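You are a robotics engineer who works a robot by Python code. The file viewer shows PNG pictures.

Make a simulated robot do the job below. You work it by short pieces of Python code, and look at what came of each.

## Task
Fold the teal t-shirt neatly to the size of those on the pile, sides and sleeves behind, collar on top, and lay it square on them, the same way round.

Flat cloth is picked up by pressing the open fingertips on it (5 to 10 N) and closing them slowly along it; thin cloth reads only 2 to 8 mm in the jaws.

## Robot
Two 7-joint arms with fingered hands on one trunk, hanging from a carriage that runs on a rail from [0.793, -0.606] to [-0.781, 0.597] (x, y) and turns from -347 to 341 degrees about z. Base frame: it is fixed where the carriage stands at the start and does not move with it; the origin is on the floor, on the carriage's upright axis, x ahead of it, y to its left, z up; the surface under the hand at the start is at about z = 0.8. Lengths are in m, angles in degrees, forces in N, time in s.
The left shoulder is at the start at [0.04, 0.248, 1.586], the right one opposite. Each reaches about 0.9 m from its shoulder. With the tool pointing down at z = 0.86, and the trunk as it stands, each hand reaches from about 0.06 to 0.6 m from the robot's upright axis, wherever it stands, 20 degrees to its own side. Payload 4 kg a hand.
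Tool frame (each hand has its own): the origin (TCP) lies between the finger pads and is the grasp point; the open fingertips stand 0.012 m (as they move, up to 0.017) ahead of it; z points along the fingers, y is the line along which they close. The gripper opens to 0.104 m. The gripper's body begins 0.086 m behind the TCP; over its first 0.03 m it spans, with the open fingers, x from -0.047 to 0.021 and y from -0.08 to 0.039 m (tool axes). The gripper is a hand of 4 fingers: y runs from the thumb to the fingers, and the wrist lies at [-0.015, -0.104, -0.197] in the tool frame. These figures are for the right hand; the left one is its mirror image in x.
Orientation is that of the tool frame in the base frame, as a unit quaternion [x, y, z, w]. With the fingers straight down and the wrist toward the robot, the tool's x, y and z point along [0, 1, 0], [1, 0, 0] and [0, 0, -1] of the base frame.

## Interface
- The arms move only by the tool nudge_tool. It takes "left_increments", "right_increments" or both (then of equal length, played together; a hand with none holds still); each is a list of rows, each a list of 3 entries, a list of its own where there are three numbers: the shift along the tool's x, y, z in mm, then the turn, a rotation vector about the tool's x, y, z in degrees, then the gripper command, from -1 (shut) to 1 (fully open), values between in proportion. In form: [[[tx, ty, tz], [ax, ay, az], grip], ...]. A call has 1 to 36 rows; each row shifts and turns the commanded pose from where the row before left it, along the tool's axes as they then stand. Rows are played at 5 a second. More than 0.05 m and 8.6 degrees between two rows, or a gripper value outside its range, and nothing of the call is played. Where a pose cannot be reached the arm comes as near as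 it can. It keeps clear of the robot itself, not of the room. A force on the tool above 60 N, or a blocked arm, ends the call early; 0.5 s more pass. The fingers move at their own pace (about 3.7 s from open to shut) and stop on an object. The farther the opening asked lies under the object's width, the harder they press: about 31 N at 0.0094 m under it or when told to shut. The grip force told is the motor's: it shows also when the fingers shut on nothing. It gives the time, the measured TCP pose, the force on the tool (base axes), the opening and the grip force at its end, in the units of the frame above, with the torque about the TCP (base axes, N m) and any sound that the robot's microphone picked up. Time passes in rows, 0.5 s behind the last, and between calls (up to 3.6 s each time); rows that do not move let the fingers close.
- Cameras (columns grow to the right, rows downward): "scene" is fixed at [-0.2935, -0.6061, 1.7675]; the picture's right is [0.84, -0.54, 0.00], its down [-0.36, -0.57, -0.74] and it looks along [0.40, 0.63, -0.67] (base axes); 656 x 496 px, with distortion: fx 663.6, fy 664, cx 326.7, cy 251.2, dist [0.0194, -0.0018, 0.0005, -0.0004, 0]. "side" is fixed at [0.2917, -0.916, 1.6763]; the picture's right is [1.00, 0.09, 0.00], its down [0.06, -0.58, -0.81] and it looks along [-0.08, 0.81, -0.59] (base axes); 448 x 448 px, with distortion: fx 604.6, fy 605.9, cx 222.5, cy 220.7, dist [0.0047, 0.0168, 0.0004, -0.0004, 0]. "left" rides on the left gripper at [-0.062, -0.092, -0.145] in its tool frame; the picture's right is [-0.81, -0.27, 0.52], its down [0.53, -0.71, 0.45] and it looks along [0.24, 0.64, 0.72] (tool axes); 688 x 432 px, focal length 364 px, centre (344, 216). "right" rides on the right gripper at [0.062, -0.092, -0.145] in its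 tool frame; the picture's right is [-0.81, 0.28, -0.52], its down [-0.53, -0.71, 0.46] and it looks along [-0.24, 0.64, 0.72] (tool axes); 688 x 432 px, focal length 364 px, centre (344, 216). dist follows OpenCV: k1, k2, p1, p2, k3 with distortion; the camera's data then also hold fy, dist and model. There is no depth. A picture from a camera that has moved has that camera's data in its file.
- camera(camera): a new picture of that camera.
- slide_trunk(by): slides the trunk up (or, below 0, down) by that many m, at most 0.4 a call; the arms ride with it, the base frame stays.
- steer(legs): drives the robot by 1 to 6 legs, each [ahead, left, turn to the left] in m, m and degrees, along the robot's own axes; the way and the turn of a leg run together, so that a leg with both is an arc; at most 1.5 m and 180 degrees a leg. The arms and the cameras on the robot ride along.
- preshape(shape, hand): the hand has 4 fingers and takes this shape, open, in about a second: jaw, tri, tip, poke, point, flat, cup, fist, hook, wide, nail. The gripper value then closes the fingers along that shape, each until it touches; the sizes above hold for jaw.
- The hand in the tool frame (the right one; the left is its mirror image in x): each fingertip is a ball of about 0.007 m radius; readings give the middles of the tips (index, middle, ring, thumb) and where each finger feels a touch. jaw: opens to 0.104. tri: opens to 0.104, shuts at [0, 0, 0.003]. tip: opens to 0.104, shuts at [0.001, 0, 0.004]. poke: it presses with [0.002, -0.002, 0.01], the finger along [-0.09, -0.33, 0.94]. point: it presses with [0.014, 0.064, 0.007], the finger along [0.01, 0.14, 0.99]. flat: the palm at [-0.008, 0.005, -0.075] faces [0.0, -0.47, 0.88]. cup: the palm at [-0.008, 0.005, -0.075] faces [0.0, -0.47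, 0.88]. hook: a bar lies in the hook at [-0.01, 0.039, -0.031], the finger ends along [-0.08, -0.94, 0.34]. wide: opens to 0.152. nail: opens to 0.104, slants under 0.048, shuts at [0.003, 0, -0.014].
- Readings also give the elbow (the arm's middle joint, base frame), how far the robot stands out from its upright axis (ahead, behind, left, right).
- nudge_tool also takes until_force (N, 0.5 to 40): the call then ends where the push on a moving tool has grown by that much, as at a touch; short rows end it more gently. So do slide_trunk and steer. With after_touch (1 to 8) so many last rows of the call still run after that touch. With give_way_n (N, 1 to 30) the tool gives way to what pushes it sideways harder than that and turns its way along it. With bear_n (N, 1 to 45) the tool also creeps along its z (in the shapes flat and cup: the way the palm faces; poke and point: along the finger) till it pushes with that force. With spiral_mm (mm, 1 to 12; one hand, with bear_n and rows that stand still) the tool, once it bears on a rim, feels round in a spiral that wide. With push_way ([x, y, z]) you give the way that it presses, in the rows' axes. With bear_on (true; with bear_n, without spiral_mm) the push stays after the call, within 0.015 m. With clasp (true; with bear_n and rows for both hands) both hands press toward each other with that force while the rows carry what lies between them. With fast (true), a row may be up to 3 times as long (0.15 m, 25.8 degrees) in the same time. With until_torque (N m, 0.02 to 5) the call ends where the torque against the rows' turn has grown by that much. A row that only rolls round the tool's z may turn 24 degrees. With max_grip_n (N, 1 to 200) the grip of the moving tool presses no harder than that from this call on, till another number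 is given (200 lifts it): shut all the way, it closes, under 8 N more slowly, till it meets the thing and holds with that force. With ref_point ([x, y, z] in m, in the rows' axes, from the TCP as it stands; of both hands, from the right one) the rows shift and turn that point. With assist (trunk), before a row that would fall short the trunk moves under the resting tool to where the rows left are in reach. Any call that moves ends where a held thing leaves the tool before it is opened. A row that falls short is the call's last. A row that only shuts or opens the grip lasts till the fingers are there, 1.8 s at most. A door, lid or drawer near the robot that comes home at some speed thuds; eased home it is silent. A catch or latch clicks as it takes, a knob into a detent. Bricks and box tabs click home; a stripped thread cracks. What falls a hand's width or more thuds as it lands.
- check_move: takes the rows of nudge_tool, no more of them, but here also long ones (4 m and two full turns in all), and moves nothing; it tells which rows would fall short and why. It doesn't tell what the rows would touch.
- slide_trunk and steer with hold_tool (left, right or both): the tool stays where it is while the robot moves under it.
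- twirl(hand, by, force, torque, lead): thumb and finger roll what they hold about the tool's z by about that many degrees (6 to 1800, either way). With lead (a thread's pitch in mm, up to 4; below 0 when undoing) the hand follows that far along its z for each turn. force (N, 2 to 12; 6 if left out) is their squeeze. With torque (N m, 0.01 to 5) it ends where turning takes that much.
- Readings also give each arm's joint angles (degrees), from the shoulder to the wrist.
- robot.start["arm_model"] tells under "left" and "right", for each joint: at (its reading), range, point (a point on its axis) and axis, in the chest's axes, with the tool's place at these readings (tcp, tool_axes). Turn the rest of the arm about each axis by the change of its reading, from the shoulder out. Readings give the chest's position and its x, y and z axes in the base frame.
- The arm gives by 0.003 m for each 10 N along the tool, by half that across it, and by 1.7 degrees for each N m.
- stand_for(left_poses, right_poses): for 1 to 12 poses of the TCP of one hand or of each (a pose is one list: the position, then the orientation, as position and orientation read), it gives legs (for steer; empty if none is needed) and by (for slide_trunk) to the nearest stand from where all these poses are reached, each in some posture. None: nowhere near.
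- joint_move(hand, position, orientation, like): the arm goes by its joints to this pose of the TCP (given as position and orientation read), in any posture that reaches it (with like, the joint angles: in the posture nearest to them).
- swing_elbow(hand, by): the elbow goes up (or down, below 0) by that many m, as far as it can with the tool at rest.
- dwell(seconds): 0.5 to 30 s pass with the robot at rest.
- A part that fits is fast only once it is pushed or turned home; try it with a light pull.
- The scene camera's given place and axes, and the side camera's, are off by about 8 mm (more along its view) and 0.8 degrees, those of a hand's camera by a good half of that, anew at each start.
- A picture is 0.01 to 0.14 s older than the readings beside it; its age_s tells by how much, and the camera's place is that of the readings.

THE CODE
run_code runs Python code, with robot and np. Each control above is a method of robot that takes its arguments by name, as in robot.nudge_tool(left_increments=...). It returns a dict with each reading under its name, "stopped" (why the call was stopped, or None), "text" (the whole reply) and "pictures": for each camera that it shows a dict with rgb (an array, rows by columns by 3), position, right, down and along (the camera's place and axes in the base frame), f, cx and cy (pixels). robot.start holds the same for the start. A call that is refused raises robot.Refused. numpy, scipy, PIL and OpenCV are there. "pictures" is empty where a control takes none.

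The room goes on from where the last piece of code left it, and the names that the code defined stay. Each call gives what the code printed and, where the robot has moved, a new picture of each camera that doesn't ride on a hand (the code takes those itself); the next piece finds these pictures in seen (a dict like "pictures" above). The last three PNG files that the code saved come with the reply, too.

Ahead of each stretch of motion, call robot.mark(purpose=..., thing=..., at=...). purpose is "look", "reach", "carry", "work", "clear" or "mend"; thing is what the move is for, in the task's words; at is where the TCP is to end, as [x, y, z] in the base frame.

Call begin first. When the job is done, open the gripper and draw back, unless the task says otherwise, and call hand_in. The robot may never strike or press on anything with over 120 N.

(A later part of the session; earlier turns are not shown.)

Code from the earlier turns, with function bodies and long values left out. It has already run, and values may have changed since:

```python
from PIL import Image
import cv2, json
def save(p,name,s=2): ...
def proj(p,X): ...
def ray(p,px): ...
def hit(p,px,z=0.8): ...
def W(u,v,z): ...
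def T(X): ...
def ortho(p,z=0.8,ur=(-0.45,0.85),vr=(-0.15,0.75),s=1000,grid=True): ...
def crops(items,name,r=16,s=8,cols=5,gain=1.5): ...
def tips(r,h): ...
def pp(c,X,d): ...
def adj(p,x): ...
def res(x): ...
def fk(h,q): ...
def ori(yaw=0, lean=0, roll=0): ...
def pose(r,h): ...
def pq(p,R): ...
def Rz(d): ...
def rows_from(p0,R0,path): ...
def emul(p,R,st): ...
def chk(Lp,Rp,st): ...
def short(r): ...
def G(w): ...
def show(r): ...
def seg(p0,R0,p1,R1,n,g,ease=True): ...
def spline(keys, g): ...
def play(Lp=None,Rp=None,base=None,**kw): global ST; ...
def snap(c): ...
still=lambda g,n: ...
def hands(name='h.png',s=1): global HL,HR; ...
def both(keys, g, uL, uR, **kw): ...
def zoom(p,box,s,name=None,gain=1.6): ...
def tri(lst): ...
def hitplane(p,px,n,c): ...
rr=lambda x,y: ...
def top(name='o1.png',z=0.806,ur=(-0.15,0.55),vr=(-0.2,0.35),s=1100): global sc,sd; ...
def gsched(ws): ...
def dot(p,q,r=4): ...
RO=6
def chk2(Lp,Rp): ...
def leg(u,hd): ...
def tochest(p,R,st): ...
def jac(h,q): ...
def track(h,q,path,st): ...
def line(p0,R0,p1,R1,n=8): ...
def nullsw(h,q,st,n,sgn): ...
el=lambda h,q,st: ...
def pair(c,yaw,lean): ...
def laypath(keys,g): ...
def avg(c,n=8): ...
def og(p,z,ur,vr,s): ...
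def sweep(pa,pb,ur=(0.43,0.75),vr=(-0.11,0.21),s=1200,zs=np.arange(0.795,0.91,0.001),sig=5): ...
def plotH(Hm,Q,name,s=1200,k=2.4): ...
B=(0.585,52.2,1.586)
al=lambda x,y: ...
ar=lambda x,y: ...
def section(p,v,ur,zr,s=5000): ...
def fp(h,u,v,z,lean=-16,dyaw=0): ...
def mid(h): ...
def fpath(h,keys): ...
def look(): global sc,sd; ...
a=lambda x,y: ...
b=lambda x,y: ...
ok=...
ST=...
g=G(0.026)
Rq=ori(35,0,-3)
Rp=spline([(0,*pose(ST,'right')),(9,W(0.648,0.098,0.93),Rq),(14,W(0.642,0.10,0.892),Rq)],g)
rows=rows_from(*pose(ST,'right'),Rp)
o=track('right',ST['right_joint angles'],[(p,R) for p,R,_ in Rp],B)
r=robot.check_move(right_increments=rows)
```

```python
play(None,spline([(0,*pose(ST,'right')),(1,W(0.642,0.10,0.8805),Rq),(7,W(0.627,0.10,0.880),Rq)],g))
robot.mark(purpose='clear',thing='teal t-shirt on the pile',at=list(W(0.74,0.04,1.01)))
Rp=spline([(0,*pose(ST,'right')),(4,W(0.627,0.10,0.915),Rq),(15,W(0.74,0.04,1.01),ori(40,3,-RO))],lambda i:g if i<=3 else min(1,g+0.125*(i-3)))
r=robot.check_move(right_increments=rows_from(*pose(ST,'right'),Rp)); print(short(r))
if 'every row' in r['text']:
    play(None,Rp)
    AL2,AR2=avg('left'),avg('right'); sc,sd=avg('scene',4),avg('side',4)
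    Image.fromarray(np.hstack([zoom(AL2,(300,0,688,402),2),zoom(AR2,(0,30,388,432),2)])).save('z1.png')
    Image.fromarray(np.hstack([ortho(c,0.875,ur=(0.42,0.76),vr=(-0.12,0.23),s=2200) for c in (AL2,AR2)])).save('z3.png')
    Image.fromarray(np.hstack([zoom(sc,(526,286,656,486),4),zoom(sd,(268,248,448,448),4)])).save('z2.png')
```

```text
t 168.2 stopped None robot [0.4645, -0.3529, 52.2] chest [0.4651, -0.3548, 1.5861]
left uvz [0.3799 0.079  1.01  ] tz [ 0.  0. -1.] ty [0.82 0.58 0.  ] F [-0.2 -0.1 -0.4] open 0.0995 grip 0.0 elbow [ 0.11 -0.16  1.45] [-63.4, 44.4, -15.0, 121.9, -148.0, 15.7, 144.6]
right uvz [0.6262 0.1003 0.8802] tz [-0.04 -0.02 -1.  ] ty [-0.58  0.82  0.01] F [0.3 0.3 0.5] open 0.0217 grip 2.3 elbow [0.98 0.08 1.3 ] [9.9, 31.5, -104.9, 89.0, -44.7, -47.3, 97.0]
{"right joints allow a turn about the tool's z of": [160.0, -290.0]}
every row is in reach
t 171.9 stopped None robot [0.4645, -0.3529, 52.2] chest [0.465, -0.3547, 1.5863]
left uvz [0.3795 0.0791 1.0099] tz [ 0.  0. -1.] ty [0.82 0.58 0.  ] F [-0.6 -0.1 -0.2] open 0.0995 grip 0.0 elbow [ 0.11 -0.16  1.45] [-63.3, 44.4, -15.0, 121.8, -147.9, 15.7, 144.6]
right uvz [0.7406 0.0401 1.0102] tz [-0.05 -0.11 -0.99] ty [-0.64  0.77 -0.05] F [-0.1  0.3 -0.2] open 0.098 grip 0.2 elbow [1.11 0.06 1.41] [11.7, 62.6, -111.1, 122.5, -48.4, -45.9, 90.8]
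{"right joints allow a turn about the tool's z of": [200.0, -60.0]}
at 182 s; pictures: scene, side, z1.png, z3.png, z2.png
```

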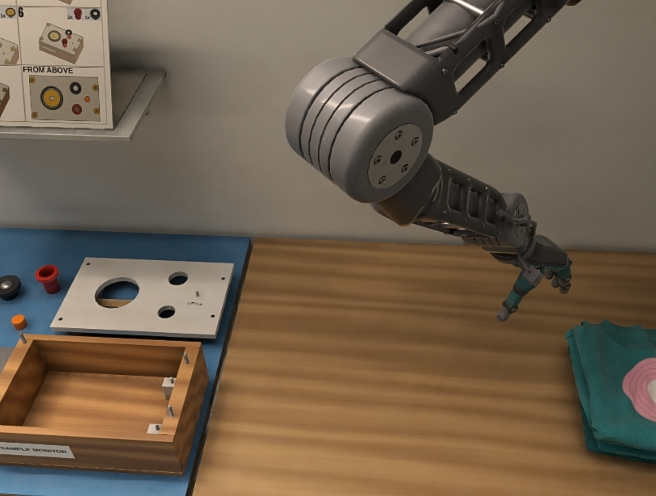

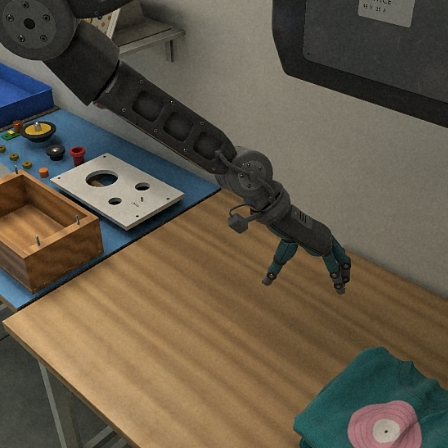

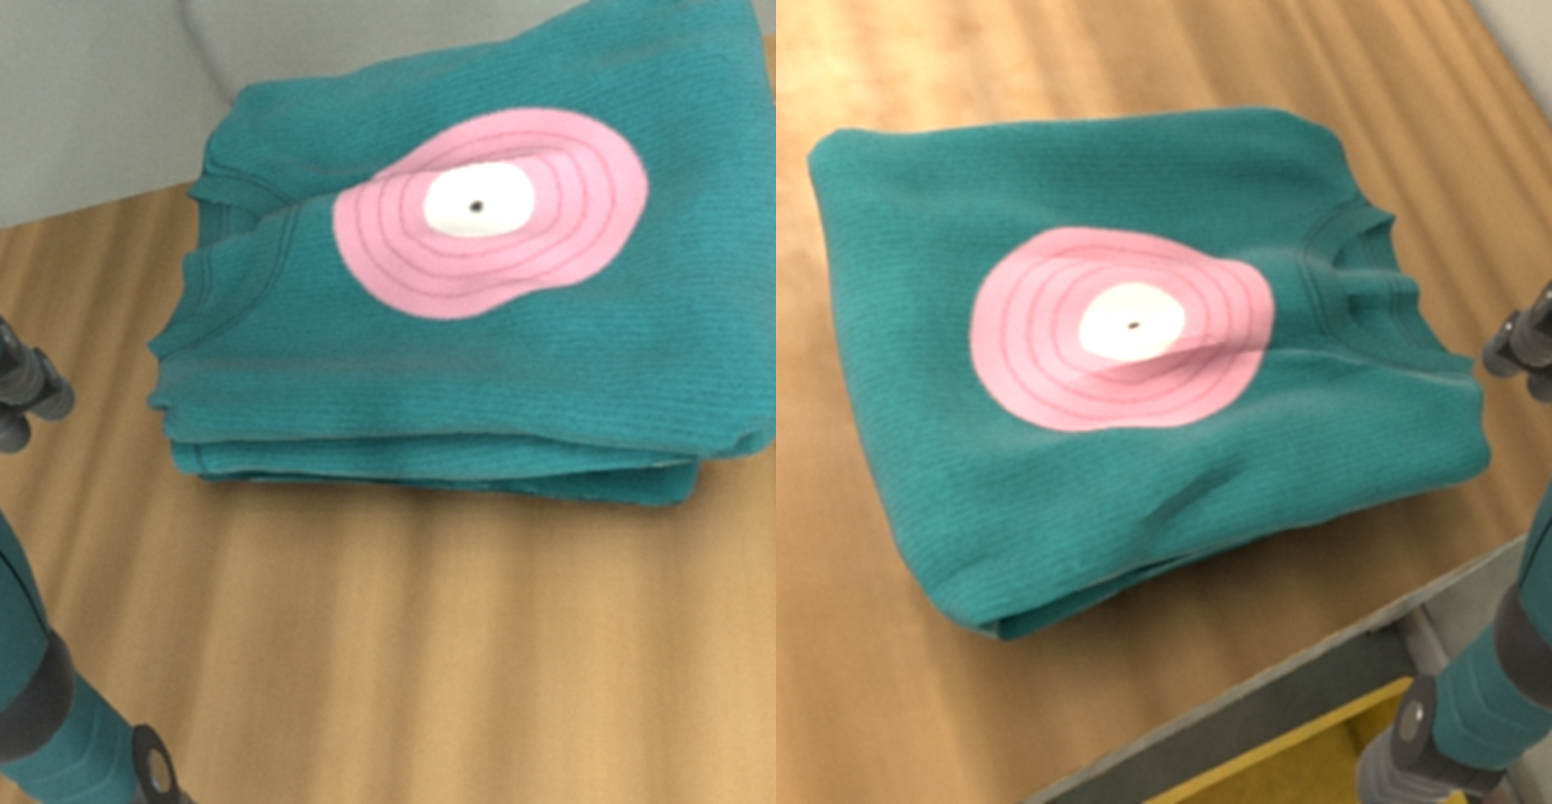

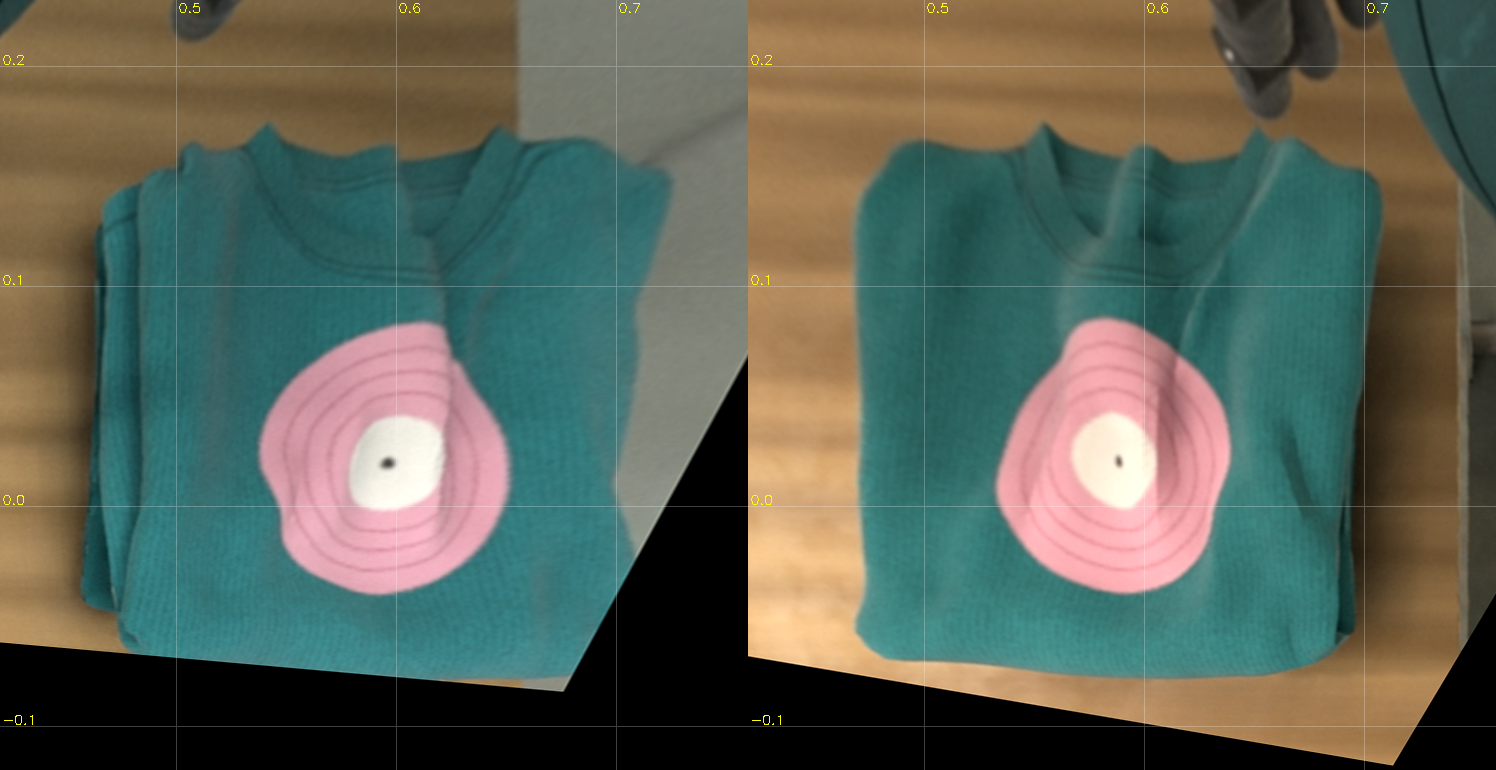

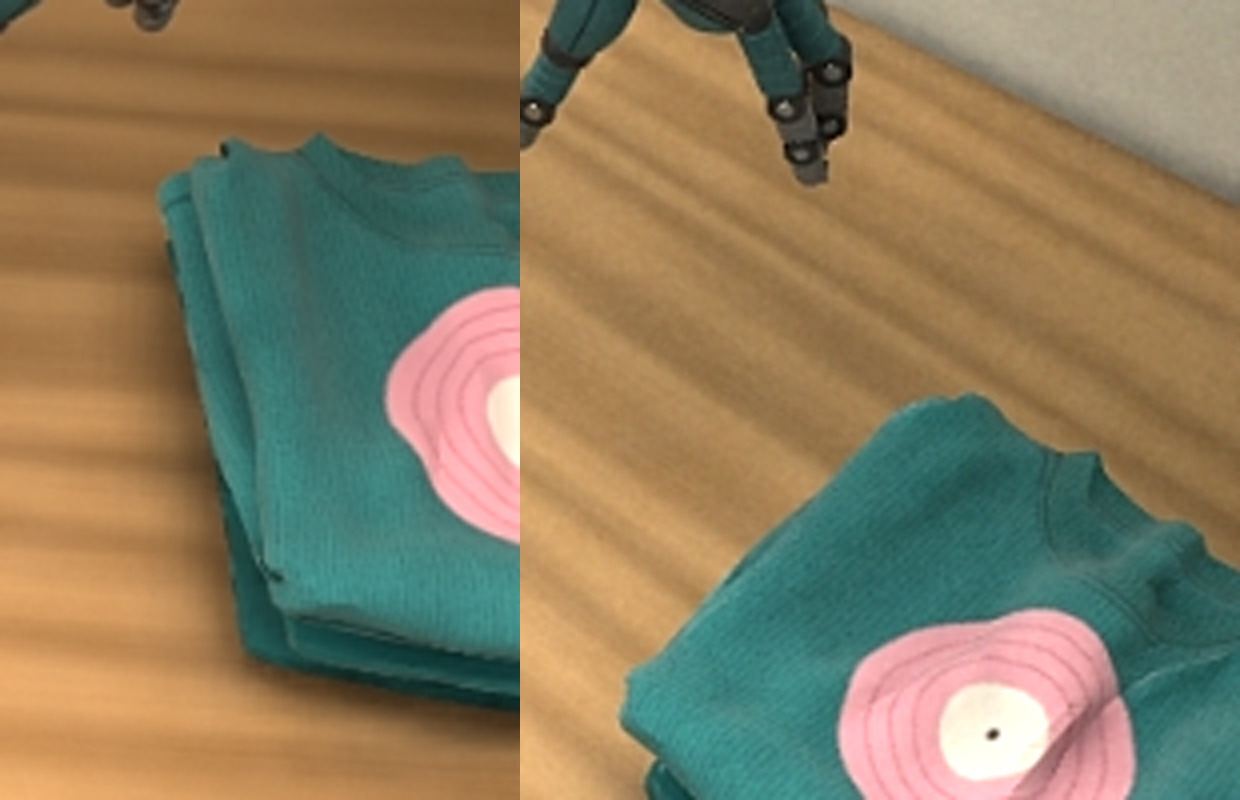

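```python
r1=robot.camera(camera='right'); r2=robot.camera(camera='right'); print(r1.get('t'),r2.get('t'),r1['text'][:200])
AL3,AR3=avg('left',6),avg('right',6)
d=np.abs(cv2.GaussianBlur(AR3['rgb'].mean(2)-AR2['rgb'].mean(2),(0,0),1.5)); print(d.max())
Image.fromarray(np.hstack([zoom(AR3,(0,70,380,360),2.2,gain=1.7),zoom(AL3,(360,0,688,290),2.2,gain=1.8)])).save('z1.png')
Hm,Q=sweep(AL3,AR3,sig=6); plotH(Hm,Q,'z2.png')
print('print',tri([(AL3,dot(AL3,(538,103))),(AR3,dot(AR3,(178.5,192.5)))]))
```

```text
None None taken
3.2044706
v 0.14 86 86 78 77 84 -- 39 7 107 106 105 101 70 70 92 96 76 70 43 61 69 79 102 90 18 88 88 43
v 0.12 66 65 60 61 71 108 10 10 -- -- 72 73 -- 26 87 103 84 100 75 85 85 104 103 43 8 28 84 84
v 0.09 66 66 79 80 17 109 109 83 -- 74 -- -- -- 92 93 88 -- 83 72 68 107 -- 88 -- 13 82 76 --
v 0.05 60 64 78 79 13 106 30 2 34 75 75 76 78 88 91 90 -4 -4 78 79 -- 48 -- 15 14 107 109 109
v 0.0 108 62 80 79 36 13 -- -- 83 83 80 80 -- 75 75 83 84 84 84 85 84 59 98 90 95 95 80 66
v -0.05 90 79 -- 15 58 -- 49 89 -3 6 85 84 84 72 79 78 9 -- 48 -- -- 99 -- 78 80 -- 62 --
print (array([0.5914, 0.0189, 0.8802]), [array([-0.3,  0. ]), array([-0.3,  0.1])])
at 190 s; pictures: z1.png, z2.png
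```

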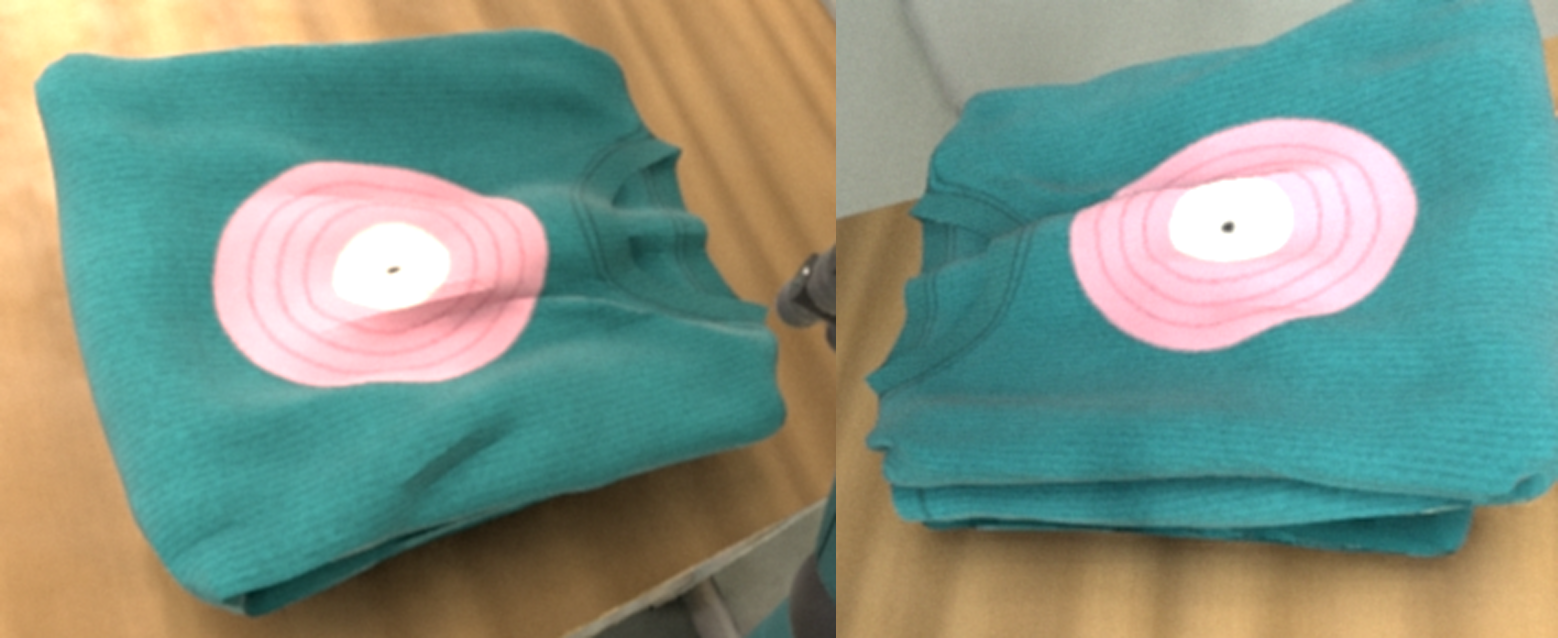

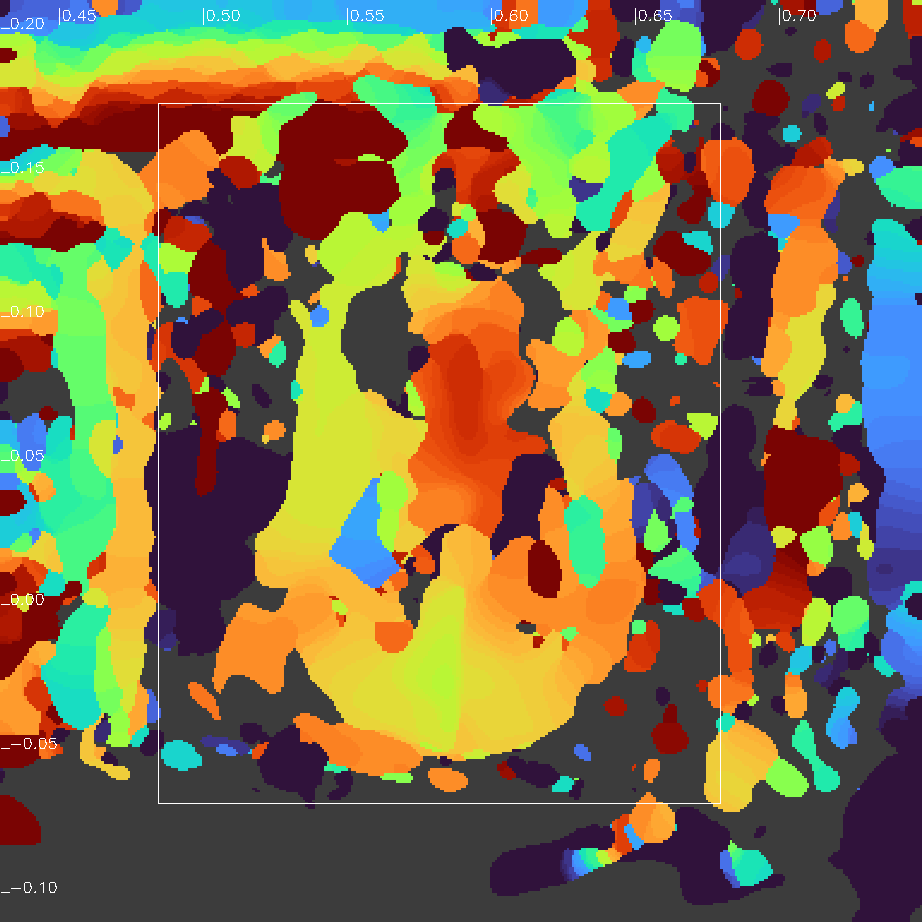

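```python
robot.mark(purpose='mend',thing='teal t-shirt: tuck in the right edge and stroke out the ruck',at=list(fp('right',0.656,0.112,0.875)[0]))
Rp=fpath('right',[(8,0.745,0.112,0.93,-8),(13,0.738,0.112,0.860),(16,0.712,0.112,0.854),(19,0.697,0.112,0.858),(22,0.687,0.112,0.871),(29,0.656,0.112,0.875)])
okL=None
for ln in (10,7,4):
    Lp=fpath('left',[(10,0.50,0.11,0.965,2),(18,0.555,0.105,0.92,ln),(24,0.558,0.105,0.89,ln),(29,0.558,0.105,0.8745,ln)])
    o=track('left',ST['left_joint angles'],[(p,R) for p,R,_ in Lp],B); o2=track('right',ST['right_joint angles'],[(p,R) for p,R,_ in Rp],B)
    r=robot.check_move(left_increments=rows_from(*pose(ST,'left'),Lp),right_increments=rows_from(*pose(ST,'right'),Rp)); print(ln,o[-1][0].round(),round(max(e[1] for q,e in o),2),o2[-1][0].round(),round(max(e[1] for q,e in o2),2),short(r)[:150])
    if 'every row' in r['text']: okL=Lp; LN=ln; break
if okL:
    ST=robot.preshape(shape='flat',hand='left'); ST=robot.preshape(shape='flat',hand='right')
    play(okL,Rp); print(ST['left_fingertips']); look()
```

```text
10 [ -21.   36.  -50.   94. -148.   33.  126.] -0.02 [  29.   33. -132.   64. -135.  -35.  164.] 0.16 every row is in reach
t 199.3 stopped None robot [0.4645, -0.3529, 52.2] chest [0.465, -0.3548, 1.5864]
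left uvz [0.4506 0.0956 0.8749] tz [-0.17  0.   -0.99] ty [ 0.99 -0.   -0.17] F [-0.2 -0.   0.4] open 0.0 grip 0.0 elbow [ 0.17 -0.05  1.32] [-23.1, 34.7, -47.5, 94.1, -146.8, 34.5, 122.6]
right uvz [0.753  0.1024 0.828 ] tz [-0.27 -0.   -0.96] ty [-0.96  0.    0.27] F [0.4 1.2 0.1] open 0.0 grip 0.0 elbow [0.99 0.16 1.33] [29.5, 33.1, -132.8, 63.7, -133.2, -35.6, 163.5]
{"left joints allow a turn about the tool's z of": [240.0, -60.0], "right joints allow a turn about the tool's z of": [280.0, -40.0]}
[[-0.0108, 0.093, -0.0198], [0.0107, 0.1073, -0.02], [0.0316, 0.097, -0.0242], [-0.0389, 0.0568, -0.0473]]
mid tips [0.5579 0.1049 0.8753] [0.6565 0.1119 0.8748]
at 200 s; pictures: scene, side, h.png, z2.png
```

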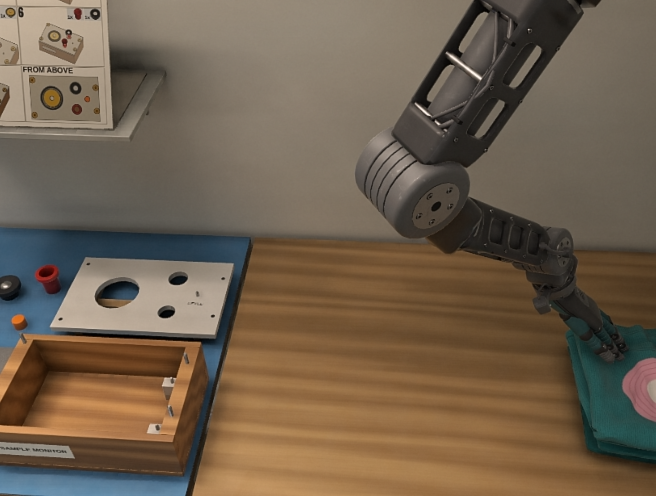

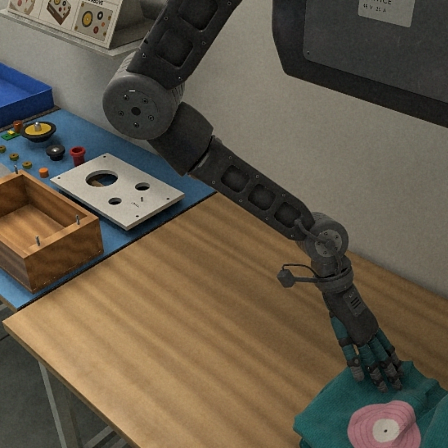

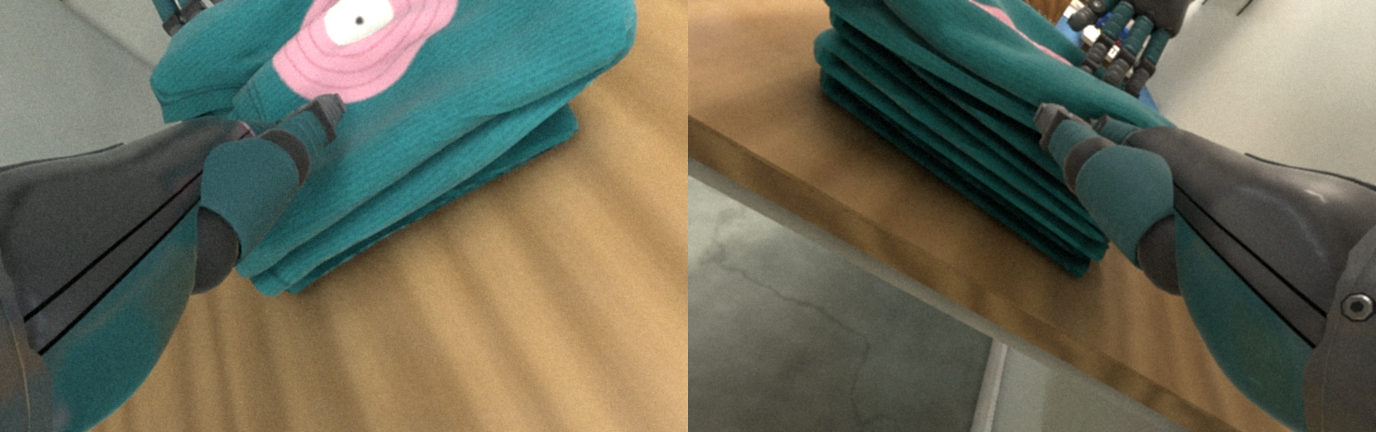

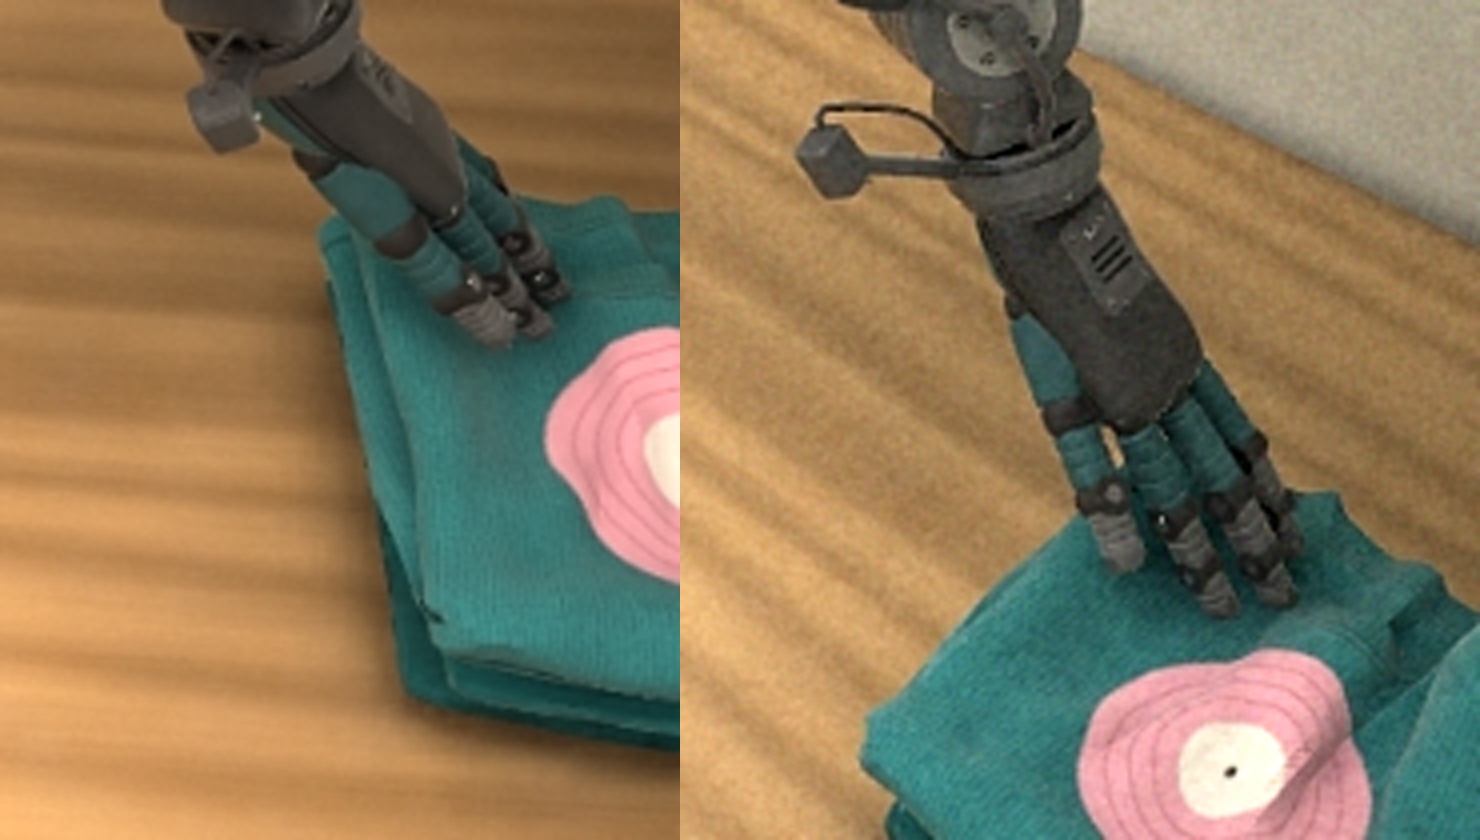

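```python
import inspect
print(mid('left'), mid('right'))
hands()
```

```text
[0.5579 0.1049 0.8753] [0.6565 0.1119 0.8748]
at 200 s; pictures: h.png
```

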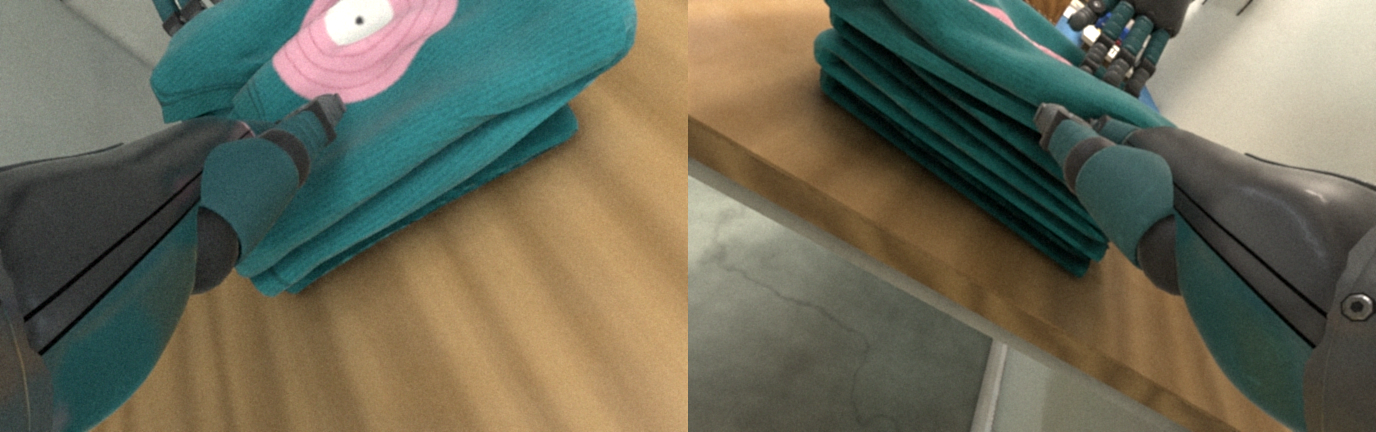

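```python
robot.mark(purpose='mend',thing='teal t-shirt',at=[float(x) for x in fp('left',0.546,0.105,0.873,LN)[0]])
play(fpath('left',[(2,0.558,0.105,0.873,LN),(8,0.546,0.105,0.873,LN)]),None)
look()
```

```text
t 201.6 stopped None robot [0.4645, -0.3529, 52.2] chest [0.4651, -0.3548, 1.5864]
left uvz [0.4388 0.0958 0.873 ] tz [-0.17  0.   -0.99] ty [ 0.99  0.   -0.17] F [0.6 0.1 1.3] open 0.0 grip 0.1 elbow [ 0.16 -0.05  1.33] [-23.0, 36.2, -47.4, 93.9, -144.4, 33.3, 121.1]
right uvz [0.7533 0.1025 0.828 ] tz [-0.27 -0.   -0.96] ty [-0.96  0.    0.27] F [0.2 1.2 0. ] open 0.0 grip 0.1 elbow [0.99 0.16 1.33] [29.5, 33.1, -132.8, 63.7, -133.2, -35.7, 163.5]
{"left joints allow a turn about the tool's z of": [240.0, -60.0]}
mid tips [0.5461 0.1053 0.8737] [0.6568 0.1121 0.8748]
at 202 s; pictures: scene, side, h.png, z2.png
```

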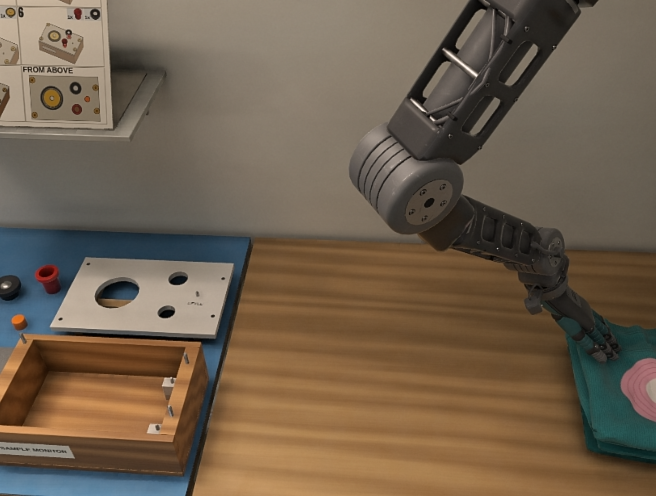

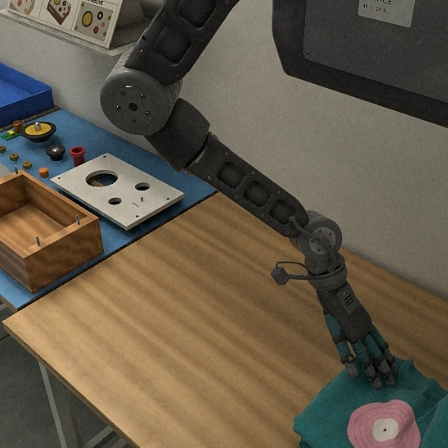

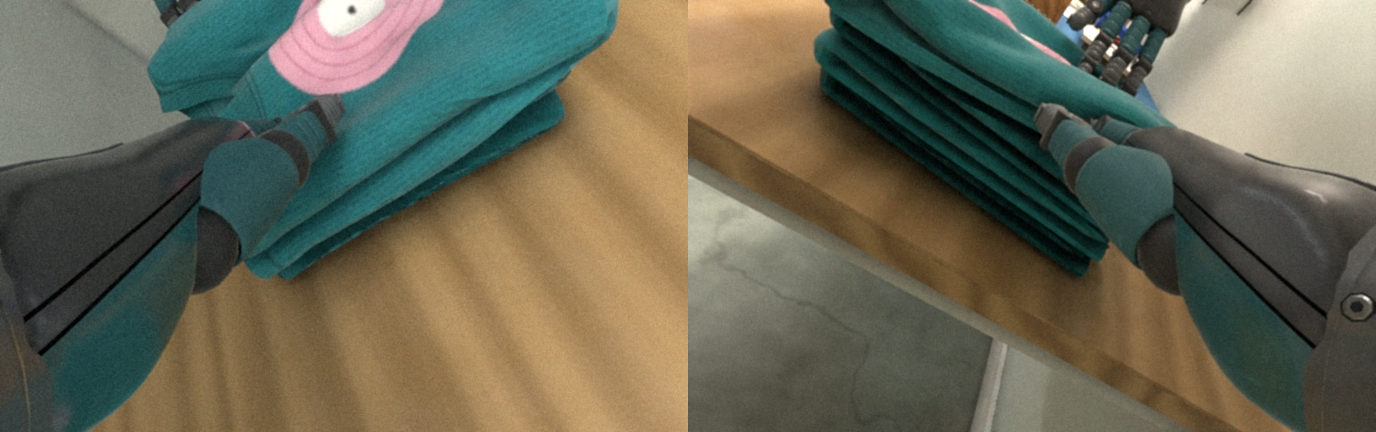

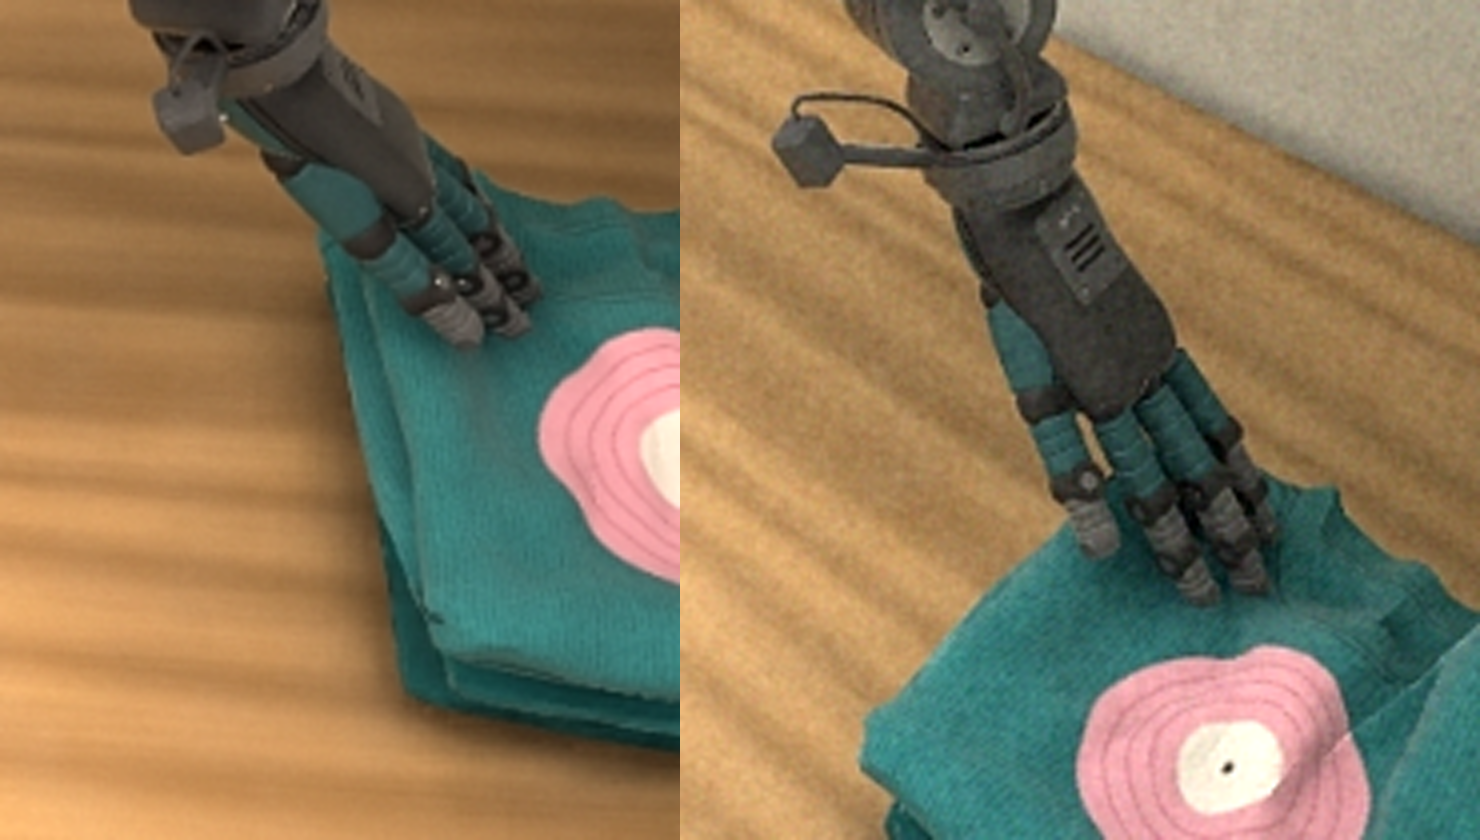

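```python
a=avg('side');b=avg('scene');l=avg('left');r=avg('right')
kw=dict(ur=(0.42,0.76),vr=(-0.12,0.23),s=1800)
Image.fromarray(np.hstack([ortho(a,0.878,**kw),ortho(b,0.878,**kw)])).save('o1.png')
Image.fromarray(np.hstack([ortho(l,0.878,**kw),ortho(r,0.878,**kw)])).save('o2.png')
Image.fromarray(np.clip(cv2.resize(l['rgb'][0:300,100:688],None,fx=2.4,fy=2.4,interpolation=cv2.INTER_CUBIC)*1.6,0,255).astype(np.uint8)).save('o3.png')
```

```text
at 202 s; pictures: o1.png, o2.png, o3.png
```

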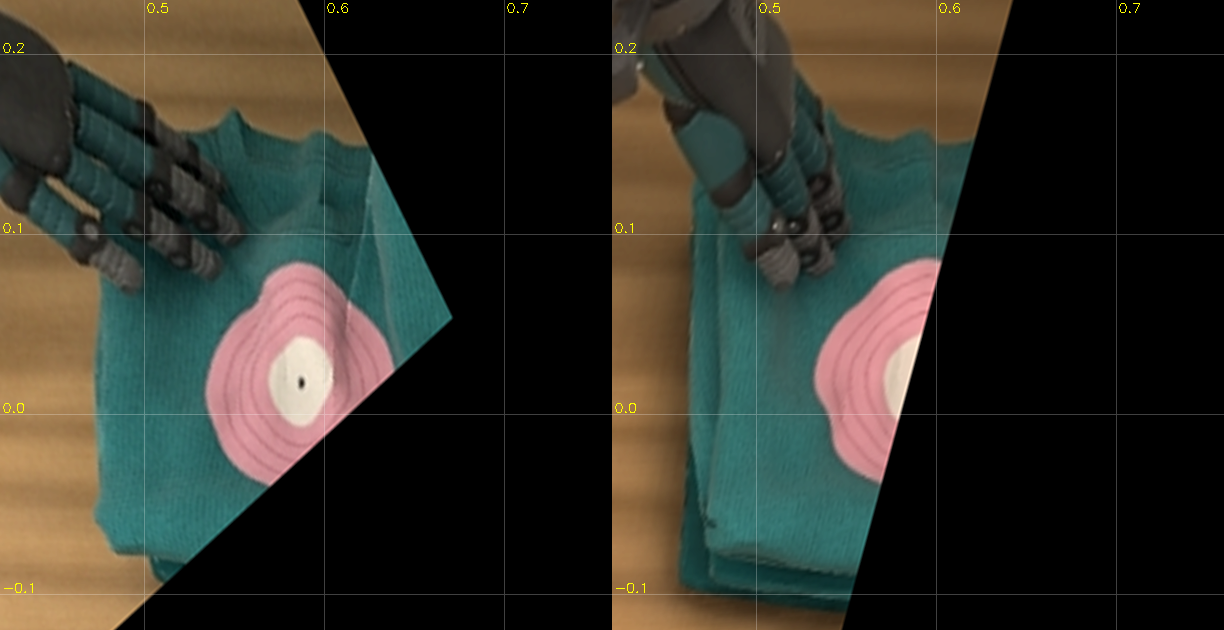

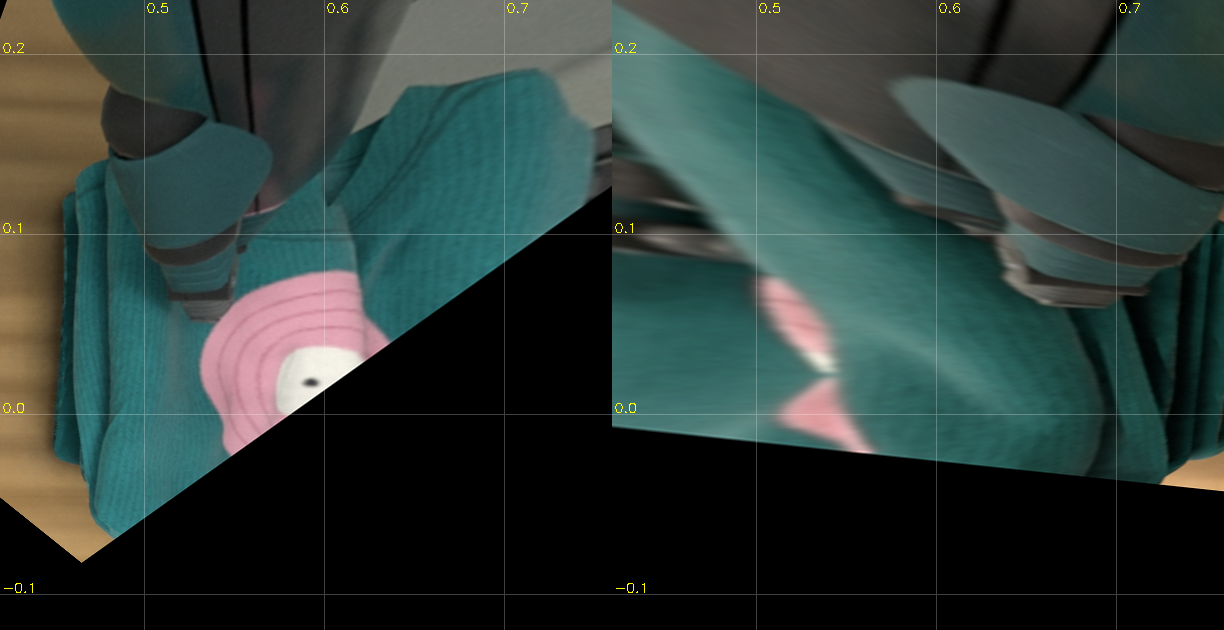

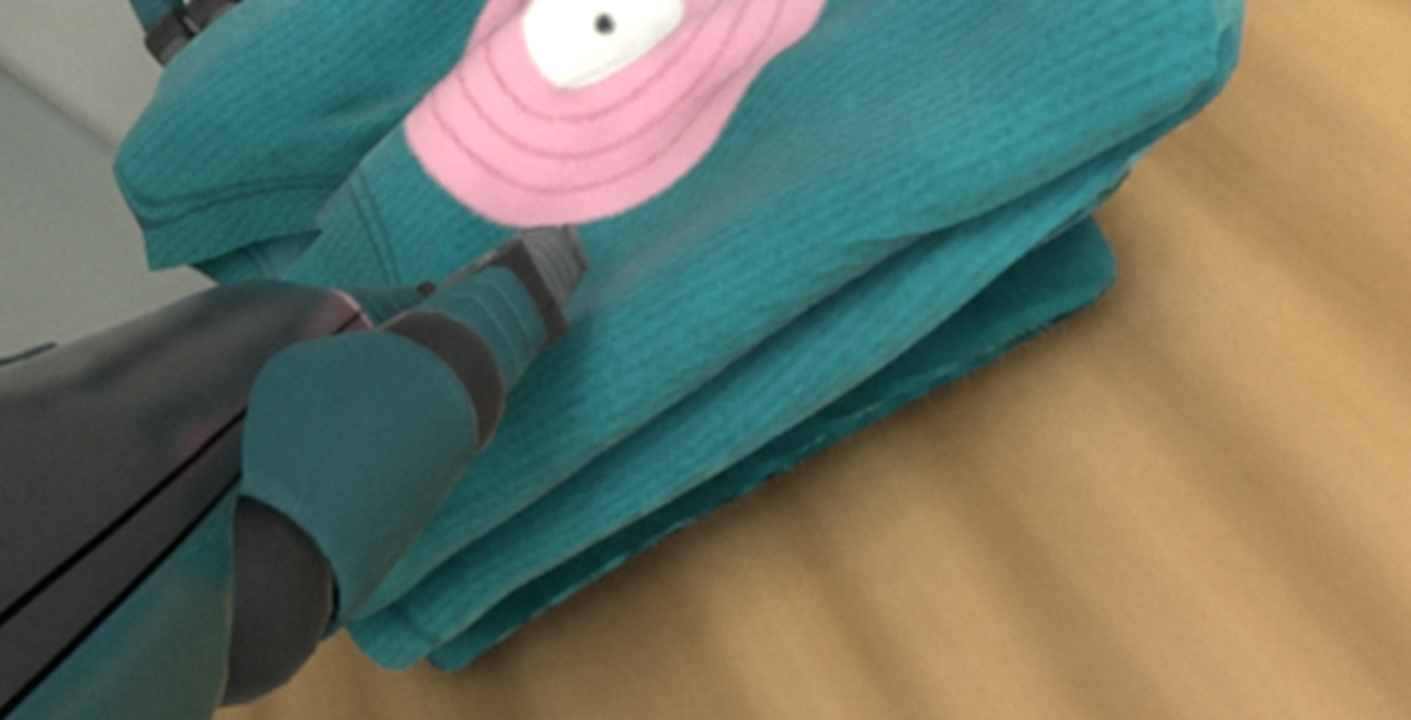

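```python
Rp=fpath('right',[(2,0.658,0.115,0.876,-16,0),(9,0.668,0.195,0.878,-13,-14),(12,0.683,0.215,0.897,-10,-20),(15,0.69,0.195,0.95,0,-25)])
Rp+=seg(Rp[-1][0],Rp[-1][1],W(0.74,0.04,1.01),ori(42,3,-RO),8,1)
rows=rows_from(*pose(ST,'right'),Rp)
c=robot.check_move(right_increments=rows); print(c['text'][:600])
```

```text
every row is in reach
right fingertips at the last pose, as now bent (base frame): [[0.595, -0.321, 1.03], [0.616, -0.31, 1.022], [0.639, -0.317, 1.024], [0.572, -0.361, 1.057]]
at 202 s; pictures: scene, side
```

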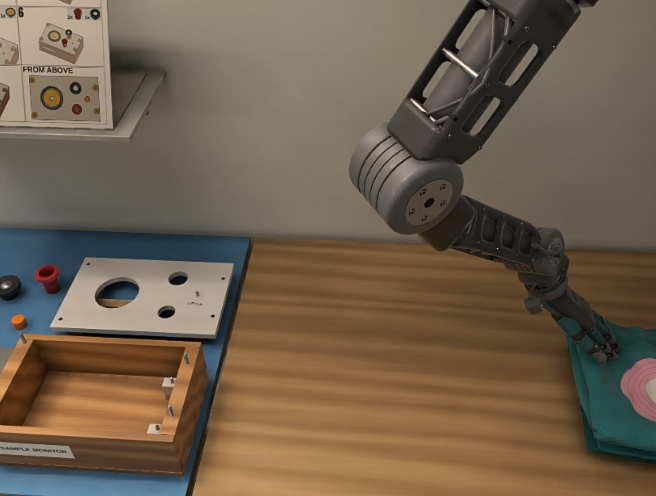

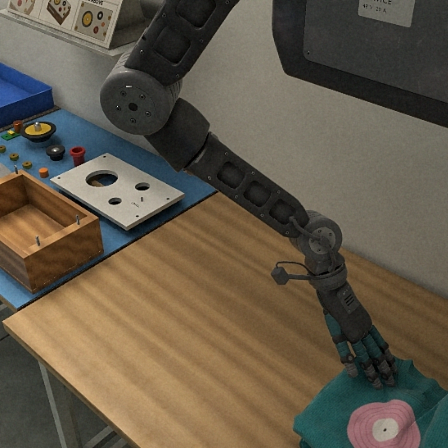

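```python
robot.mark(purpose='clear',thing='teal t-shirt',at=[float(x) for x in Rp[-1][0]])
play(None,Rp)
look()
r=avg('right'); l=avg('left')
Image.fromarray(np.hstack([ortho(l,0.878,**kw),ortho(r,0.878,**kw)])).save('o2.png')
```

```text
t 207.1 stopped None robot [0.4645, -0.3529, 52.2] chest [0.4651, -0.3548, 1.5859]
left uvz [0.4388 0.0959 0.8728] tz [-0.17  0.   -0.99] ty [ 0.99  0.   -0.17] F [ 0.2 -0.1  1.6] open 0.0961 grip 0.0 elbow [ 0.16 -0.05  1.33] [-23.0, 36.3, -47.5, 93.9, -144.2, 33.2, 121.0]
right uvz [0.7392 0.0398 1.0103] tz [-0.04 -0.11 -0.99] ty [-0.67  0.74 -0.05] F [-0.1  0.1  0. ] open 0.0 grip 0.0 elbow [1.11 0.05 1.41] [8.0, 63.3, -106.7, 122.6, -48.0, -43.6, 87.3]
{"right joints allow a turn about the tool's z of": [200.0, -60.0]}
mid tips [0.5461 0.1055 0.8736] [0.6769 0.1267 1.0226]
at 207 s; pictures: scene, side, h.png, z2.png, o2.png
```

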